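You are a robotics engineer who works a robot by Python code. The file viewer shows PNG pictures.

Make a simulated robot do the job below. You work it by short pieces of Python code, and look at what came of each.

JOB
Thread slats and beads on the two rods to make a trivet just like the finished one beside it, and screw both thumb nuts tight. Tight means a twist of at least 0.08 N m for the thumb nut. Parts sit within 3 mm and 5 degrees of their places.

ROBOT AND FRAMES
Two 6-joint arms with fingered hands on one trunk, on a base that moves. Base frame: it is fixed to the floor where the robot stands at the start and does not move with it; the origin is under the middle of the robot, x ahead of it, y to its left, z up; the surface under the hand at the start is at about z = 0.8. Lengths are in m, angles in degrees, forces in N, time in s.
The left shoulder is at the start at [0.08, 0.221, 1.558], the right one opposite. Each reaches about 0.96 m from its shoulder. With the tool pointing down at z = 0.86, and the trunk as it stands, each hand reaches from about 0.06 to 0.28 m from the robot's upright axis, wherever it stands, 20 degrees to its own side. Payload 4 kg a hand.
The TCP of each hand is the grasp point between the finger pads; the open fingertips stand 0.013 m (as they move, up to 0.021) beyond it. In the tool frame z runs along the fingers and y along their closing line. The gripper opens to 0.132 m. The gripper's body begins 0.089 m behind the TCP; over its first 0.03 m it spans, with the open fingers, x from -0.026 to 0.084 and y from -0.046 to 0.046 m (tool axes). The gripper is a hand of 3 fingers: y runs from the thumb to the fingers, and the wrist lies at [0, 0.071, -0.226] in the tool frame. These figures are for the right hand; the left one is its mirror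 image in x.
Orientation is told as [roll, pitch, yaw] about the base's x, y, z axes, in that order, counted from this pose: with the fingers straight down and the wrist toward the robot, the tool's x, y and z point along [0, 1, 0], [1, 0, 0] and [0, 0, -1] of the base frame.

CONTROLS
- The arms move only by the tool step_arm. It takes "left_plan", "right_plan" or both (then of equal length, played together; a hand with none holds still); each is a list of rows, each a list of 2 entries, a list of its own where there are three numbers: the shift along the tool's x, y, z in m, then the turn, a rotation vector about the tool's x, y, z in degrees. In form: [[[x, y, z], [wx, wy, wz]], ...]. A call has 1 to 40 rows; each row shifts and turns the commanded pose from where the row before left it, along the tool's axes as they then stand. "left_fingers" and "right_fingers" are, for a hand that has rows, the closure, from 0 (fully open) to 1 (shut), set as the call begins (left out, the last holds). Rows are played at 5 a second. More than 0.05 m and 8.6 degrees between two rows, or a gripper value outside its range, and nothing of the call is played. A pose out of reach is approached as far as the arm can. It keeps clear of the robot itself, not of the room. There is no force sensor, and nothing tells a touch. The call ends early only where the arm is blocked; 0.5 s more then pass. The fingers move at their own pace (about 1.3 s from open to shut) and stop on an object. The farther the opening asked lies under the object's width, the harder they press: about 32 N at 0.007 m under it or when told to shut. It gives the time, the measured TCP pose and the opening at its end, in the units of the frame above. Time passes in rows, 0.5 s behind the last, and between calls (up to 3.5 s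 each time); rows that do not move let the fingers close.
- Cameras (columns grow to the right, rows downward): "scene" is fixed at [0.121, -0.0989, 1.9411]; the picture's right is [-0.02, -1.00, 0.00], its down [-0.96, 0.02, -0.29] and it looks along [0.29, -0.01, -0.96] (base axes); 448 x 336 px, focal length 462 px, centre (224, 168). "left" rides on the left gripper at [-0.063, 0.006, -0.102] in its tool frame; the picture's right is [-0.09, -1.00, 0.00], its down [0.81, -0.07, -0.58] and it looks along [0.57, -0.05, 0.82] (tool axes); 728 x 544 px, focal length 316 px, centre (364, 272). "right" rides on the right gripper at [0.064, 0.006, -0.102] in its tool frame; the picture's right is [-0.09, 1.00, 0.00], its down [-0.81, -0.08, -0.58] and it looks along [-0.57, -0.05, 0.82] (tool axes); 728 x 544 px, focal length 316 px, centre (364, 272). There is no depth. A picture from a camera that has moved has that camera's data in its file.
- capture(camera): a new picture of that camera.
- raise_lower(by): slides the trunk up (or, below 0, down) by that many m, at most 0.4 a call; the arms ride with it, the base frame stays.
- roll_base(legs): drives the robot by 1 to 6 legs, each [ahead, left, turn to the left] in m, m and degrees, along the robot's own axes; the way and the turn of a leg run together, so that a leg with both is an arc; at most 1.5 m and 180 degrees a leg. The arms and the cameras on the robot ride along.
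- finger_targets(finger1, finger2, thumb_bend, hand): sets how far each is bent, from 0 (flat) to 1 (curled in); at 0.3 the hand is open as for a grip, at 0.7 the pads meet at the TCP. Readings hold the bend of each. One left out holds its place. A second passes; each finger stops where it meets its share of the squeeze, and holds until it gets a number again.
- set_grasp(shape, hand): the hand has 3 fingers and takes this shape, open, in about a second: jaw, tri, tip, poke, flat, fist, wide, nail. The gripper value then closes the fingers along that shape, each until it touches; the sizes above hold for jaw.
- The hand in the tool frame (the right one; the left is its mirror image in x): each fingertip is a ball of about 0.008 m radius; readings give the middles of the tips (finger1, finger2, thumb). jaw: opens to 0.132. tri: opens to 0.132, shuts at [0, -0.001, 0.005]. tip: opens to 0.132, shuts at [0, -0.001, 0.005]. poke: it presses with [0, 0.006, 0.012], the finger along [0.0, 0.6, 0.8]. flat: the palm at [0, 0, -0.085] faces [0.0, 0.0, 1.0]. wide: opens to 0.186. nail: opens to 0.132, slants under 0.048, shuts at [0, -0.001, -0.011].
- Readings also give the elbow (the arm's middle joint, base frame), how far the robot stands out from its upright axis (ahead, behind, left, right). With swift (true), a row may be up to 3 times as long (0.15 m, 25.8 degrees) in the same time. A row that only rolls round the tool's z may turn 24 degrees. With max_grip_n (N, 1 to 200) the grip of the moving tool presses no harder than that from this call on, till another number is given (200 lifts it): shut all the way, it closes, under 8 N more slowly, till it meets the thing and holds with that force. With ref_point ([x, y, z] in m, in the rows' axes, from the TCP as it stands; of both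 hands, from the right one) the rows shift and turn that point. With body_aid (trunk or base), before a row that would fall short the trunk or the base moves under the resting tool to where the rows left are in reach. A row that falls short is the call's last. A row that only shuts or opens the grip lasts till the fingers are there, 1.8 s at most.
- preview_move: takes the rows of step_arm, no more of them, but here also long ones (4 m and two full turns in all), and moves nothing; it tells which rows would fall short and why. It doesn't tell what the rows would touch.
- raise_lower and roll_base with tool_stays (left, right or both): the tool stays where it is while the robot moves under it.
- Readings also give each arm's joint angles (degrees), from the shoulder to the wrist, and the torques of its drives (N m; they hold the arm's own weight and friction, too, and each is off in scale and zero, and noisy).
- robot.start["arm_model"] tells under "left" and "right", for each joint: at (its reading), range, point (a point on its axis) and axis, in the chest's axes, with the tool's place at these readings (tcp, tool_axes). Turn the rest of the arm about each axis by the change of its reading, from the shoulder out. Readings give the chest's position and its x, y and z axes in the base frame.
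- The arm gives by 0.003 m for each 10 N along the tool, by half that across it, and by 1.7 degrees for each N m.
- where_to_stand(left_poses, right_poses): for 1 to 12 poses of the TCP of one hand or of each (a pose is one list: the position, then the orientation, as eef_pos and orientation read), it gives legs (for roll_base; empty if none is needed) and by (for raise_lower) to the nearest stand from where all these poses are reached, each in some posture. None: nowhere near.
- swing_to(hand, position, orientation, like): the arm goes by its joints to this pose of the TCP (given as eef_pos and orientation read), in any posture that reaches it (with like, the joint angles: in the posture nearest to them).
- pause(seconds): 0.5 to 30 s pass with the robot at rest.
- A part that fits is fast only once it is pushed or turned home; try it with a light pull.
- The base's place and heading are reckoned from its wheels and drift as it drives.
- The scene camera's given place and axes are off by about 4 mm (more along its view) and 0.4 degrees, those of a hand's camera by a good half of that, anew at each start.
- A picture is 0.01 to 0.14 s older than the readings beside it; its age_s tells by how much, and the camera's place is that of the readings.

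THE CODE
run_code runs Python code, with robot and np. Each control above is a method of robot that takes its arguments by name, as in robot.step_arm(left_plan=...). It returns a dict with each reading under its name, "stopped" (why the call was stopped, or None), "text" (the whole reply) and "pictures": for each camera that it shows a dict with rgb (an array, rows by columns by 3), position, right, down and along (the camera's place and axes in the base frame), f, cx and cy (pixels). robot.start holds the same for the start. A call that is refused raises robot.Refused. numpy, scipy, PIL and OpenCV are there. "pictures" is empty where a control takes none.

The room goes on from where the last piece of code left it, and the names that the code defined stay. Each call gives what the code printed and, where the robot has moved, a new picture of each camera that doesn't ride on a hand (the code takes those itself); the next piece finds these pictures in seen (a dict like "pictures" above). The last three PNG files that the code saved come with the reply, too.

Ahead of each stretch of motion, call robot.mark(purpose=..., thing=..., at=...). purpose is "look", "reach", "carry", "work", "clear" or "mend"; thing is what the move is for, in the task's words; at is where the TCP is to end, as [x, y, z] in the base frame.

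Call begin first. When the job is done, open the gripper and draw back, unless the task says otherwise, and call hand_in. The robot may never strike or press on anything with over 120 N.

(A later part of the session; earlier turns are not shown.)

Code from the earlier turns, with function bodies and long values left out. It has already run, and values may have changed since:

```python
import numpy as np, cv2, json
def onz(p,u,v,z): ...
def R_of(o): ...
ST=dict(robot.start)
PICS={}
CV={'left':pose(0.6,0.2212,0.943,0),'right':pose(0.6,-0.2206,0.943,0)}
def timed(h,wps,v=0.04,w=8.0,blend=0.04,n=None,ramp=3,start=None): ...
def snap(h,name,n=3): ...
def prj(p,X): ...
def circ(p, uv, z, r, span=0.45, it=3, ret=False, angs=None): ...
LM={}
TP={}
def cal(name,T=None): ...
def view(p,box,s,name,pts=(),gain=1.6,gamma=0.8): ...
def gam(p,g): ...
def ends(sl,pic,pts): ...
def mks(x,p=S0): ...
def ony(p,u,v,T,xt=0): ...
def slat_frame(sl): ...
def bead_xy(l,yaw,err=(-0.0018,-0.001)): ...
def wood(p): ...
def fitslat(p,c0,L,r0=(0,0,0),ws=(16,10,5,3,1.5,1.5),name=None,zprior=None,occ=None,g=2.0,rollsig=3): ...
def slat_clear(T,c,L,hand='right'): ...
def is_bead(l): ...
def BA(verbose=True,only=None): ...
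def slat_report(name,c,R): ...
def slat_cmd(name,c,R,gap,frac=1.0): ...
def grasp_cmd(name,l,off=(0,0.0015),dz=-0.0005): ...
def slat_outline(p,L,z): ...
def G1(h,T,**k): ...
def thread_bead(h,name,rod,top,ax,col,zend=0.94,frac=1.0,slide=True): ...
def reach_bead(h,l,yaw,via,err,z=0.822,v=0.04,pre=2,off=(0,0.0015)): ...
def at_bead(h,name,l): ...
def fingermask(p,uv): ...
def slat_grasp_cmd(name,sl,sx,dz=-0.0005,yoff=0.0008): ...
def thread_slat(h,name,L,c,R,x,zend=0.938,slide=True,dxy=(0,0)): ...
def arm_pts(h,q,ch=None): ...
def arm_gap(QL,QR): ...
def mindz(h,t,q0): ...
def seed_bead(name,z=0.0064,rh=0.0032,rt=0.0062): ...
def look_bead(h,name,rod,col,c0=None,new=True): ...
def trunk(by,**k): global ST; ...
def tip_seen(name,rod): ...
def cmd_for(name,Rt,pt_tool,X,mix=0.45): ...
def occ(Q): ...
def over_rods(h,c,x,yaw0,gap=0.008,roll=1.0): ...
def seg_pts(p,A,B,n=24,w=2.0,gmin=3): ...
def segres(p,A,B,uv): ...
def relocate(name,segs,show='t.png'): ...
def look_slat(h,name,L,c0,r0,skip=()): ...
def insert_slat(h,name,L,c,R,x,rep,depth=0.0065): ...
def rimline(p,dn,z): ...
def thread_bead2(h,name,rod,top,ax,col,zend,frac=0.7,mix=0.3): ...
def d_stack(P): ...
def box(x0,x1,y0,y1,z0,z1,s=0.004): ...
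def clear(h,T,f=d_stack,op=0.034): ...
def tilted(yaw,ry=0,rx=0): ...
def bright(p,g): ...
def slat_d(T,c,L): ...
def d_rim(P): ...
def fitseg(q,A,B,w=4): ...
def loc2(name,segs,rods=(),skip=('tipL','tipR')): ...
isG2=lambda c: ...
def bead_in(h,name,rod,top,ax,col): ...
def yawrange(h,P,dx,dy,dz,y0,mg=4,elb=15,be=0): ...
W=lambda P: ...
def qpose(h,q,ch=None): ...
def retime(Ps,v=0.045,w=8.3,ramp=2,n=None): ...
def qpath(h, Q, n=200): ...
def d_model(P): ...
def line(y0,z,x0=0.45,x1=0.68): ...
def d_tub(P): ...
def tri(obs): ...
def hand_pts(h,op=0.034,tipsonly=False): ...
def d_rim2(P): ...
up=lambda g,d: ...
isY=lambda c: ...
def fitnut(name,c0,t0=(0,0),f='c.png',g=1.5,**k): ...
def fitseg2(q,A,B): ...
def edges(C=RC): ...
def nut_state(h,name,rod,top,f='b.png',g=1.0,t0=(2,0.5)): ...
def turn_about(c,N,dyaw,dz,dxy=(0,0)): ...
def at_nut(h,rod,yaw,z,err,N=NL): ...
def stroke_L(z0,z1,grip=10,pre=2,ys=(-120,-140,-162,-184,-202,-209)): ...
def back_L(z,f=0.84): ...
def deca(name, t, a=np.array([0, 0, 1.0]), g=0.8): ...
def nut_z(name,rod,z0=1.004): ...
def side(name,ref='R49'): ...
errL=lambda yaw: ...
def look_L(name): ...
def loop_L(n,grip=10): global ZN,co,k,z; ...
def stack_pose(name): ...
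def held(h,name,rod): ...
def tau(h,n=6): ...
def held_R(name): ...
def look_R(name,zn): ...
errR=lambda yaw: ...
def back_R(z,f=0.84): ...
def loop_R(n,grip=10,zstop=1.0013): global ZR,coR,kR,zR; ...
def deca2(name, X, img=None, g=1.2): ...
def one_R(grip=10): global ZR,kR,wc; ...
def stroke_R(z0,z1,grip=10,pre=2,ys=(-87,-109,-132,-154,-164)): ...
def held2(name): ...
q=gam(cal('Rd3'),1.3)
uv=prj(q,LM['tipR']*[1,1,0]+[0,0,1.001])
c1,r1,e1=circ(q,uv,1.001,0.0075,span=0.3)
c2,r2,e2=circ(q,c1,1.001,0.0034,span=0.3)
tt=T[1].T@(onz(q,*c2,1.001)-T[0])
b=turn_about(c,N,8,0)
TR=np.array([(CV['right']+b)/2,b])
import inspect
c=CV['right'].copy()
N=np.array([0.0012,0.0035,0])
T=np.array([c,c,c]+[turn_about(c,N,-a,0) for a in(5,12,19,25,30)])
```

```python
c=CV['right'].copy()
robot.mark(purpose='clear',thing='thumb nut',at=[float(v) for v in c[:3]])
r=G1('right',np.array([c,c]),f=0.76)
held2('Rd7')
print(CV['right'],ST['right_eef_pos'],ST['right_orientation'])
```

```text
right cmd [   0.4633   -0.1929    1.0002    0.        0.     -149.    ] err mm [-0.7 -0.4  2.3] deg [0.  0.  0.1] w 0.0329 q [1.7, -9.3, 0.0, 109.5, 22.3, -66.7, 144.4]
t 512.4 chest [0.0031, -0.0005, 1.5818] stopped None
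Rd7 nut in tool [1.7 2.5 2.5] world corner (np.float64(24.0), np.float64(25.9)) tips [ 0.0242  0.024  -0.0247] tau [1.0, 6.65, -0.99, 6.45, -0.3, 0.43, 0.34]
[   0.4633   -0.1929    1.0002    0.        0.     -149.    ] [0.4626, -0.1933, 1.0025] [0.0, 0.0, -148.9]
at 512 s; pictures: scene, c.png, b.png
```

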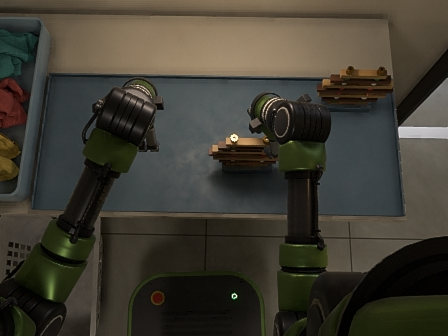

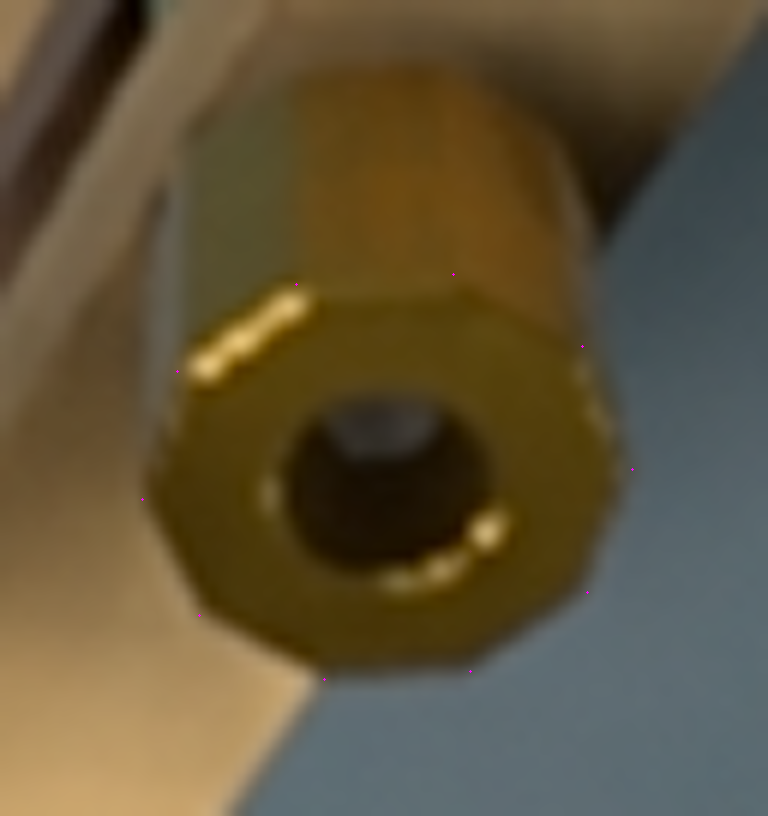

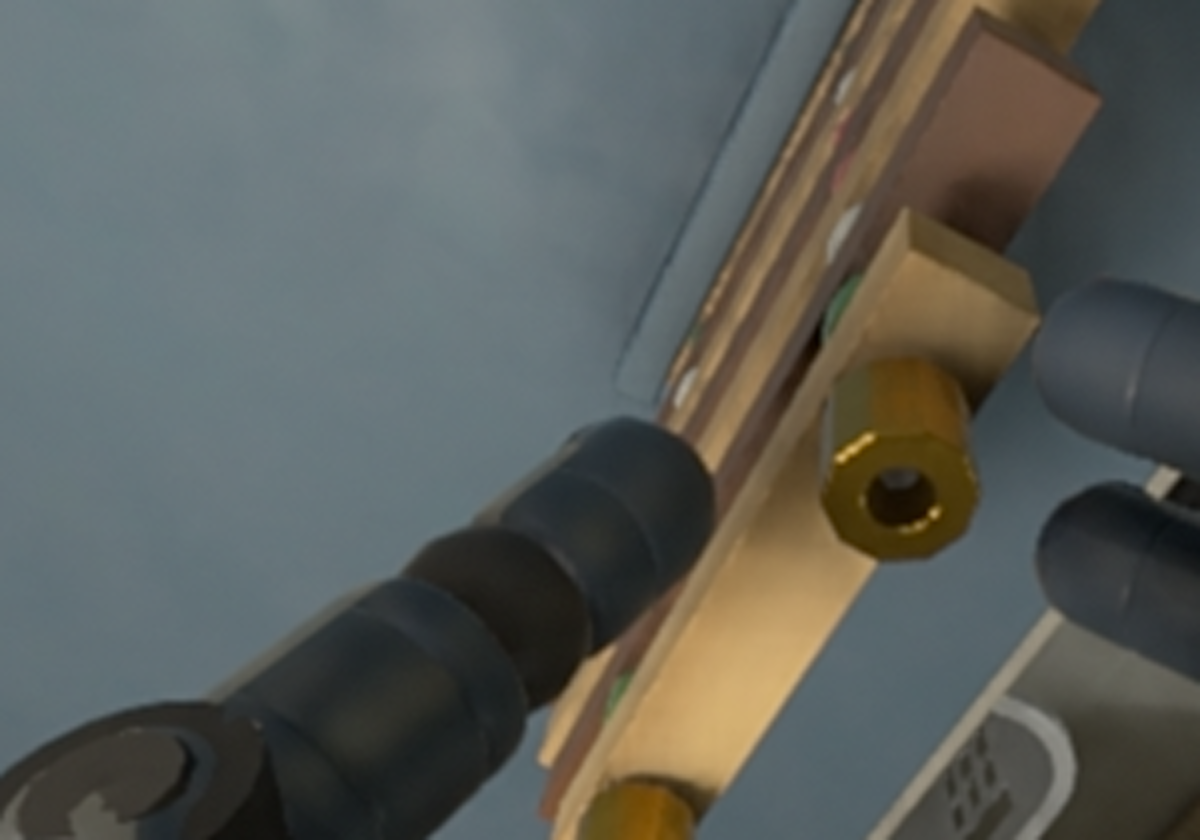

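```python
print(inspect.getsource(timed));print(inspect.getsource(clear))
c=CV['right'].copy()
w1=c.copy();w1[2]=1.045
w2=np.array([0.515,-0.31,1.075,0,0,-135.])
T=timed('right',[w1,w2])
print(np.round(T,4))
try: print(clear('right',T,0.6,0.06))
except Exception as e: print('clear err',e)
```

```text
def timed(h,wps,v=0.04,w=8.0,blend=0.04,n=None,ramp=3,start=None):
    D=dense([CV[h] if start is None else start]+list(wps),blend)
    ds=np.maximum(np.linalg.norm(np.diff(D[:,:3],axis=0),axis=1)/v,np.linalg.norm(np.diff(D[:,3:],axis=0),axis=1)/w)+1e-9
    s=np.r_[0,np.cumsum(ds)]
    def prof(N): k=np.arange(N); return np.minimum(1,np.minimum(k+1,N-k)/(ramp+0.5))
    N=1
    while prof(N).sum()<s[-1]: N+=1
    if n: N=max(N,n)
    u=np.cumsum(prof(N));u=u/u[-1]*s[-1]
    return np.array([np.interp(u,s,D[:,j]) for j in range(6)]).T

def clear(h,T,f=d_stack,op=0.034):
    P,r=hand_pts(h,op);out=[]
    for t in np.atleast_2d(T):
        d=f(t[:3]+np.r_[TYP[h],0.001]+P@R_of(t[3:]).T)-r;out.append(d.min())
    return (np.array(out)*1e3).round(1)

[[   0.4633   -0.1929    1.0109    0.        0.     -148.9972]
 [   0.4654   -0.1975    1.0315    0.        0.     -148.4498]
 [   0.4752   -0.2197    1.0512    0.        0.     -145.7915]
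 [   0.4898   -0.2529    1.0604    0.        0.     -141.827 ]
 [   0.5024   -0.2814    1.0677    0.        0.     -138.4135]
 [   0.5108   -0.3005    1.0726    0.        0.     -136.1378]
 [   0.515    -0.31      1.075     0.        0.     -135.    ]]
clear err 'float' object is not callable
at 512 s; pictures: none, as the robot has not moved
```

```python
a=clear('right',T,d_stack,0.04);b=clear('right',T,d_model,0.06)
print(a,b)
if a[1:].min()>5 and b.min()>15:
    robot.mark(purpose='clear',thing='thumb nut',at=[float(v) for v in T[-1][:3]])
    r=G1('right',T,f=0.7)
    snap('right','Rend',4);snap('left','Lend',4);snap('scene','Send',4)
    view(PICS['Rend'],(0,0,728,544),2,'a.png',gain=1.3)
    view(PICS['Lend'],(0,0,728,544),2,'b.png',gain=1.3)
    view(PICS['Send'],(180,40,420,200),5,'c.png',gain=1.4)
```

```text
[ 15.1  31.4  51.   76.5  98.5 114.8 123.4] [187.  194.5 190.3 175.8 154.5 140.6 134.5]
right cmd [   0.515   -0.31     1.075    0.       0.    -135.   ] err mm [-1.2  0.3  3.4] deg [ 0.   0.1 -0.1] w 0.0402 q [20.1, 5.6, 0.0, 106.3, 35.7, -91.9, 122.7]
t 514.3 chest [0.0025, -0.0008, 1.584] stopped None
at 514 s; pictures: scene, a.png, b.png, c.png
```

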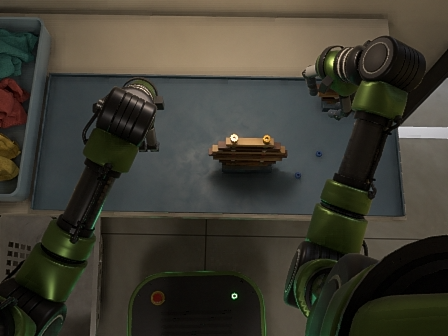

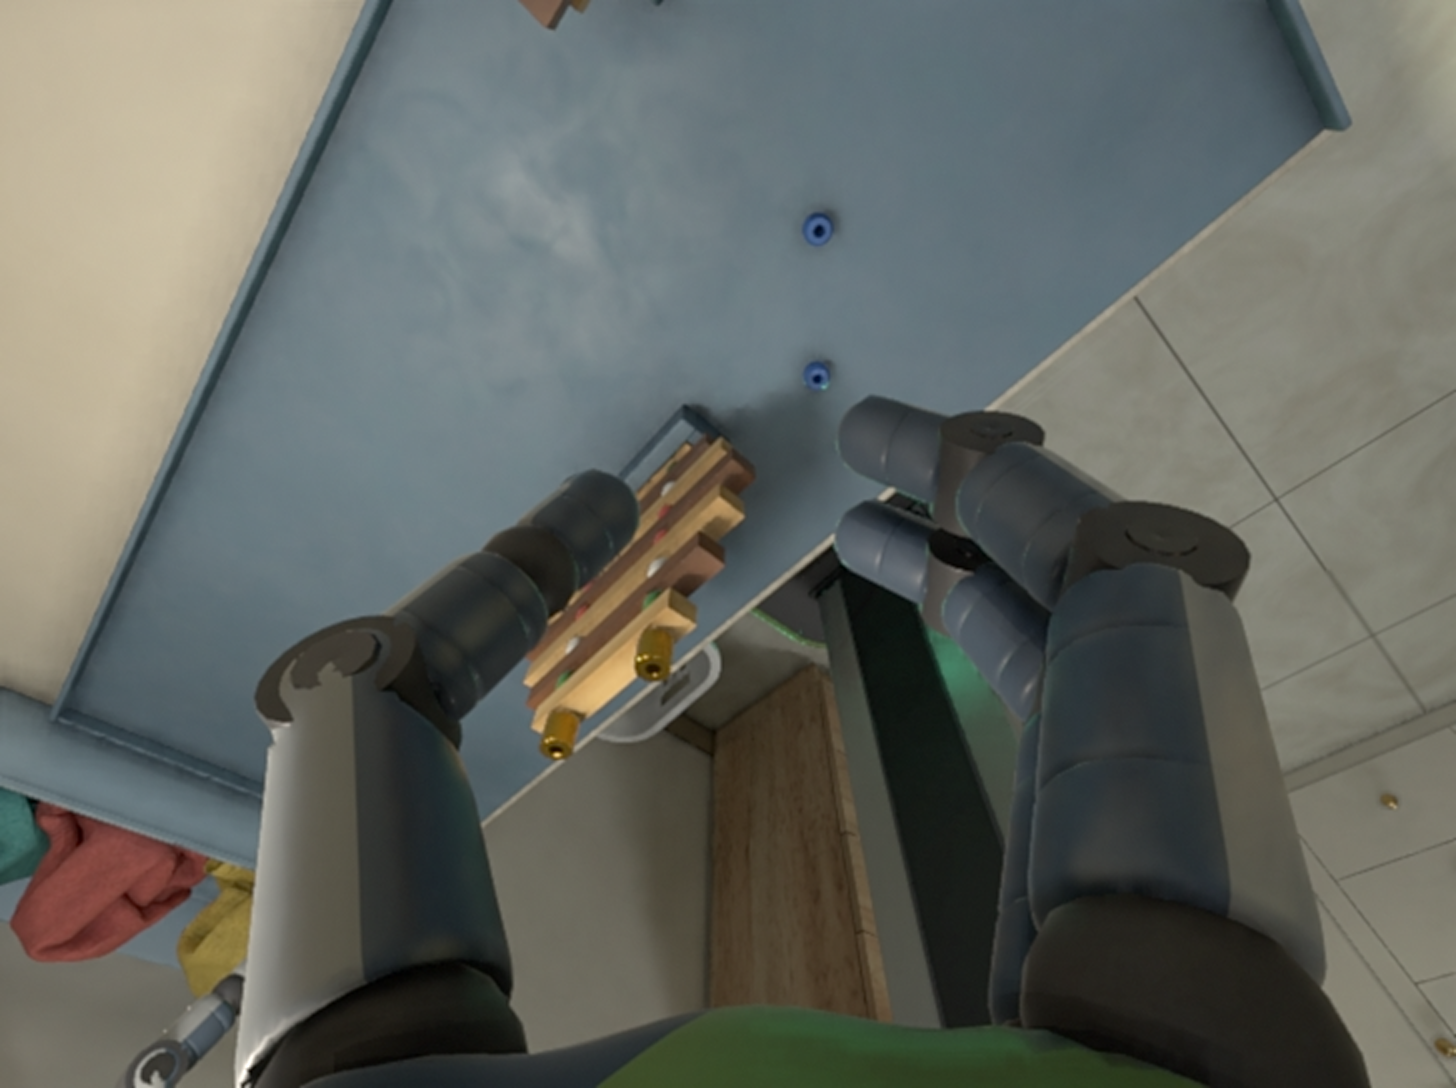

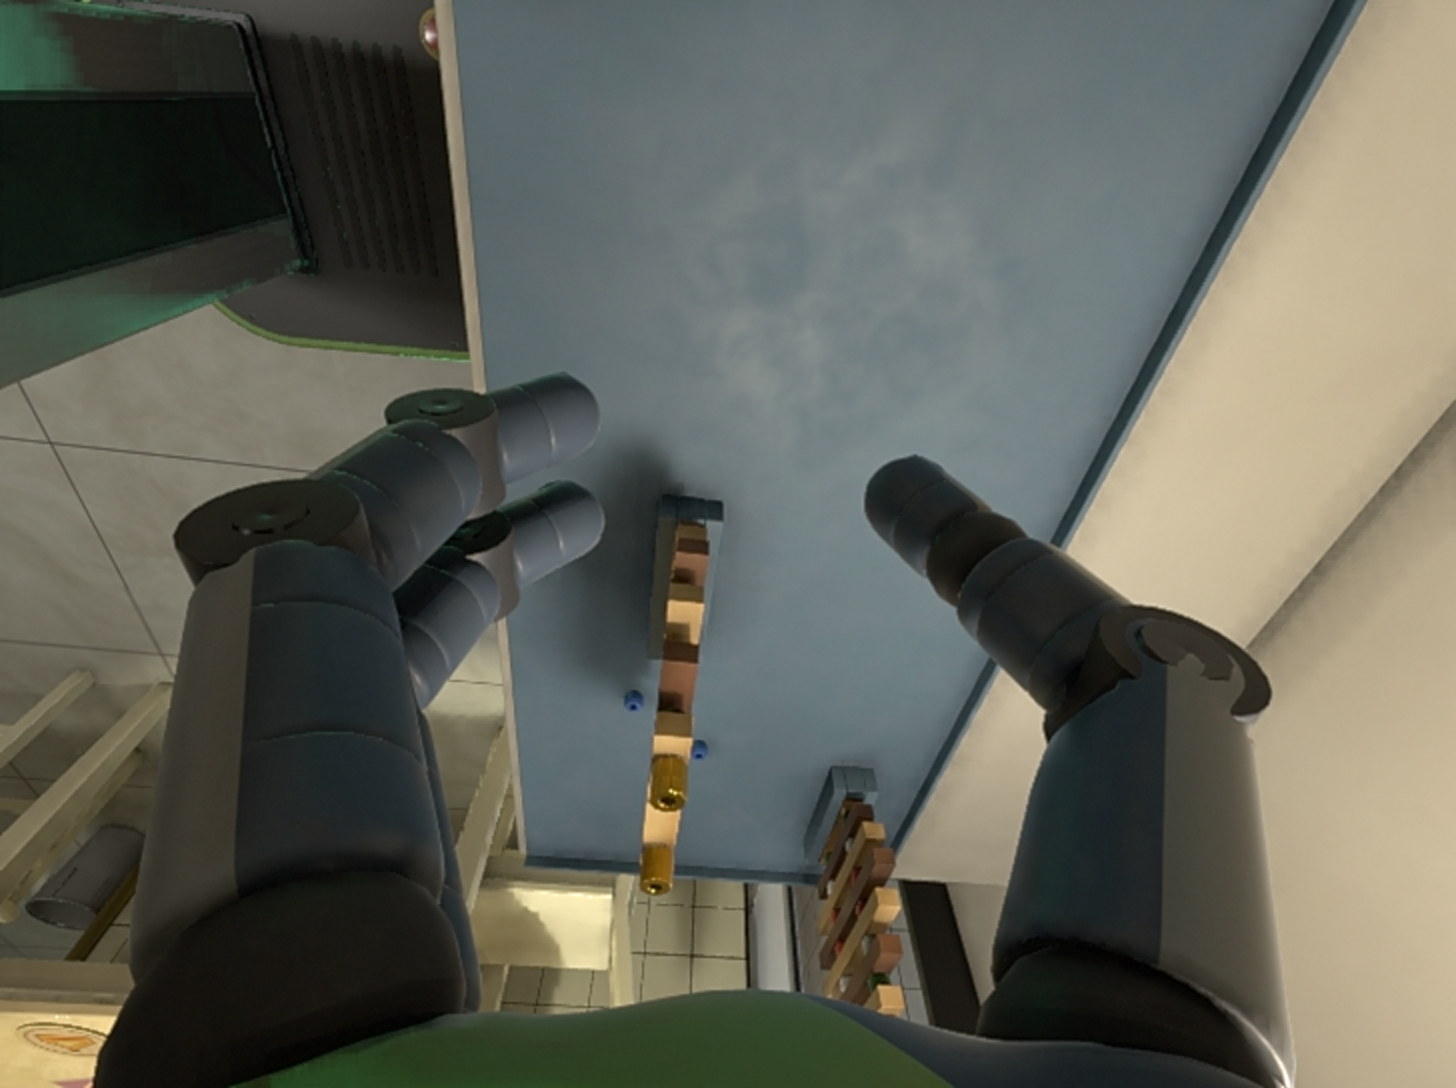

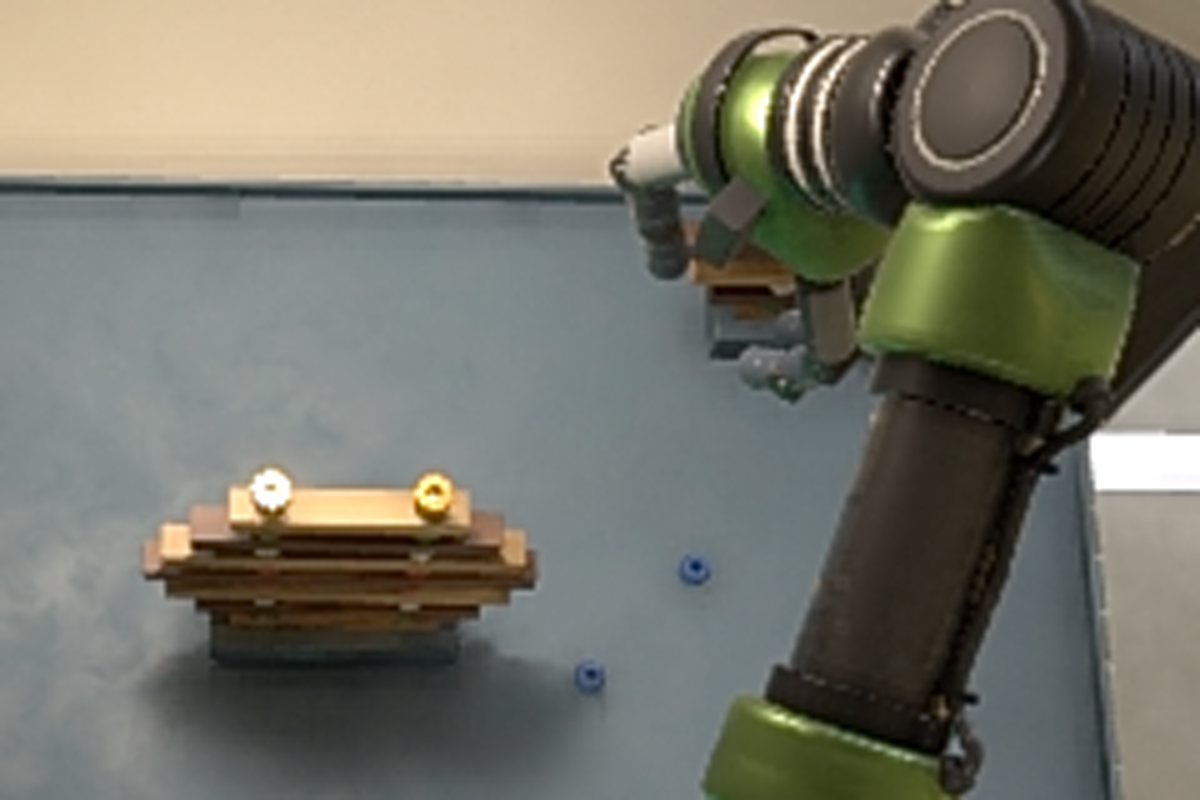

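```python
view(PICS['Rend'],(250,190,400,390),6,'a.png',gain=1.4)
view(PICS['Lend'],(290,235,470,510),4,'b.png',gain=1.4)
for nm in('Rend','Lend','Send'):
    p=PICS[nm]
    try: q=cal(nm) if nm!='Send' else p
    except Exception as e: q=p;print('nocal',nm,e)
    print(nm,[prj(q,np.r_[np.array(LM[k])[:2],1.001]).round(1) for k in('tipL','tipR')])
def ray(p,u,v):
    d=np.array(p['along'])+(u-p['cx'])/p['f']*np.array(p['right'])+(v-p['cy'])/p['f']*np.array(p['down']);return np.array(p['position']),d/np.linalg.norm(d)
def tri2(obs):
    A=np.zeros((3,3));b=np.zeros(3)
    for p,u,v in obs:
        o,d=ray(p,u,v);M=np.eye(3)-np.outer(d,d);A+=M;b+=M@o
    return np.linalg.solve(A,b)
Rr,Ll=PICS['Rend'],PICS['Lend']
print('nut L',tri2([(Rr,557/2-.25,747/2-.25),(Ll,667/2-.25,799/2-.25)]).round(4),'nut R',tri2([(Rr,652/2-.25,668/2-.25),(Ll,656/2-.25,885/2-.25)]).round(4))
```

```text
Rend [array([278.5, 375.4]), array([326.9, 334.8])]
Lend [array([333.9, 401.4]), array([328. , 444.3])]
Send [array([233.5, 143.1]), array([265.9, 143.7])]
nut L [ 0.4627 -0.1274  0.9997] nut R [ 0.4599 -0.1966  1.0004]
at 514 s; pictures: a.png, b.png
```

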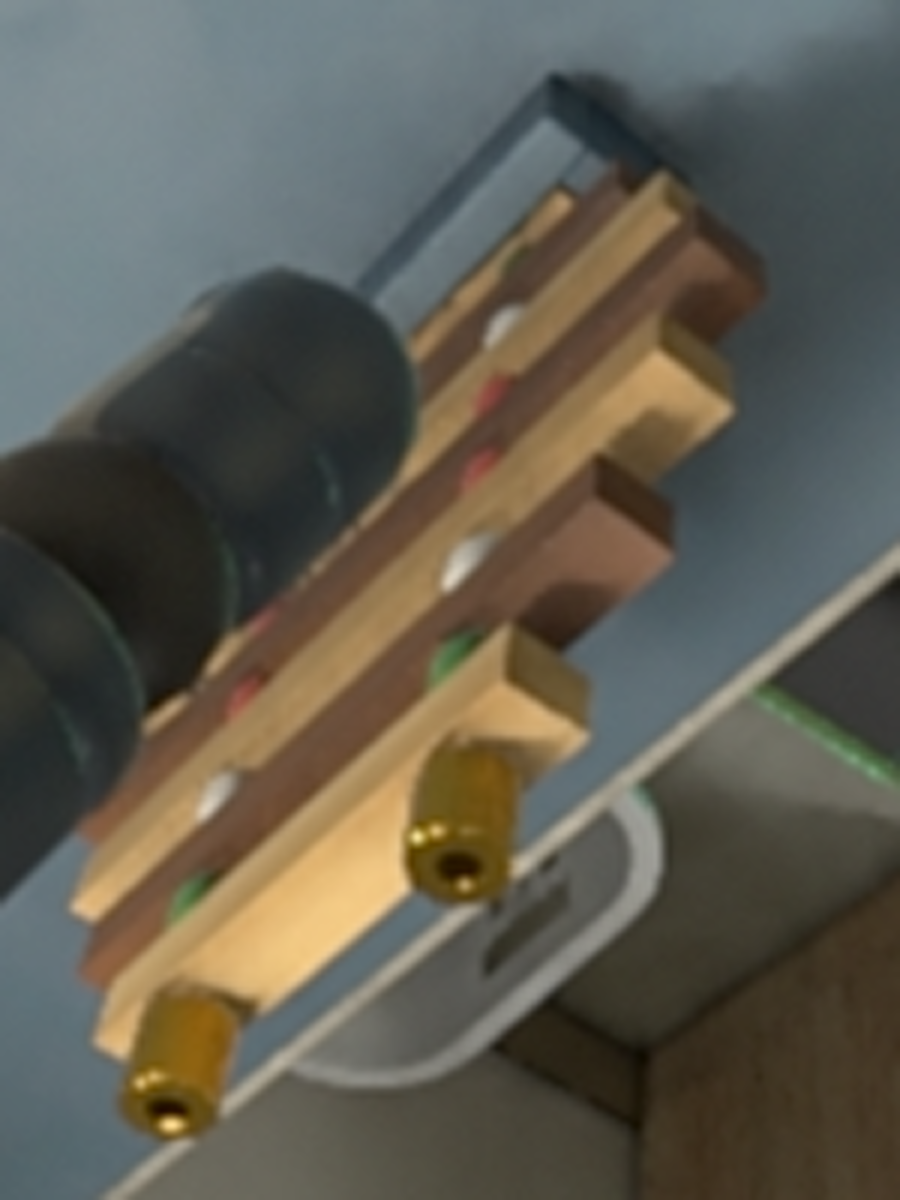

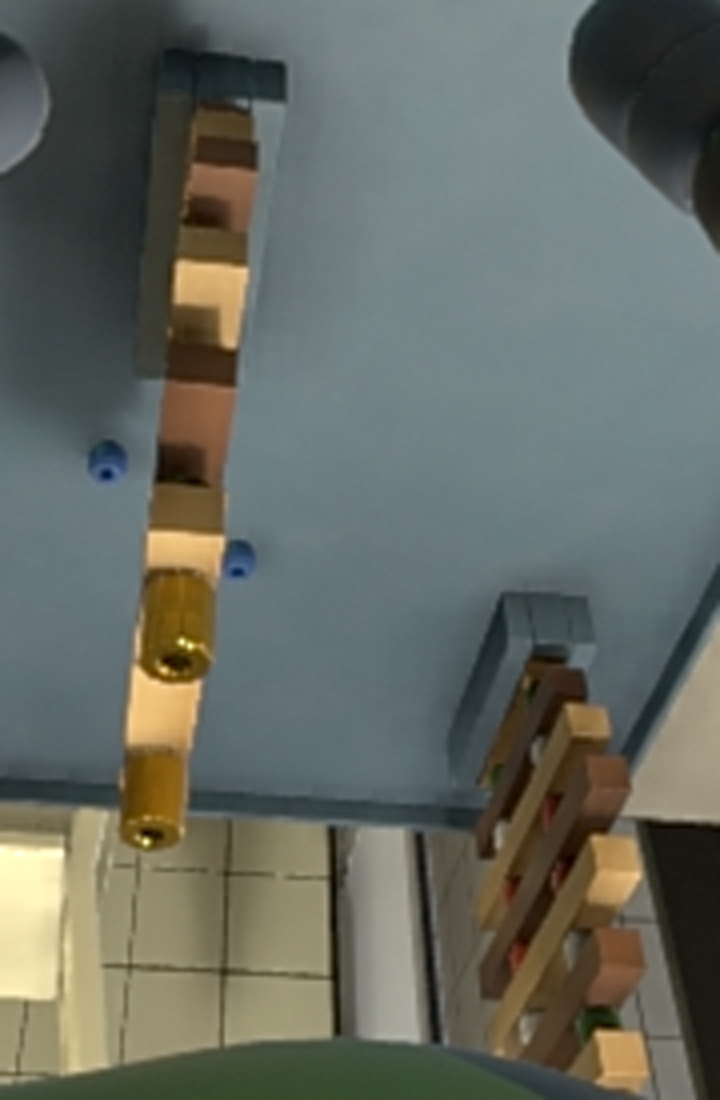

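Request:
hand_in()

```text
Handed in.
```

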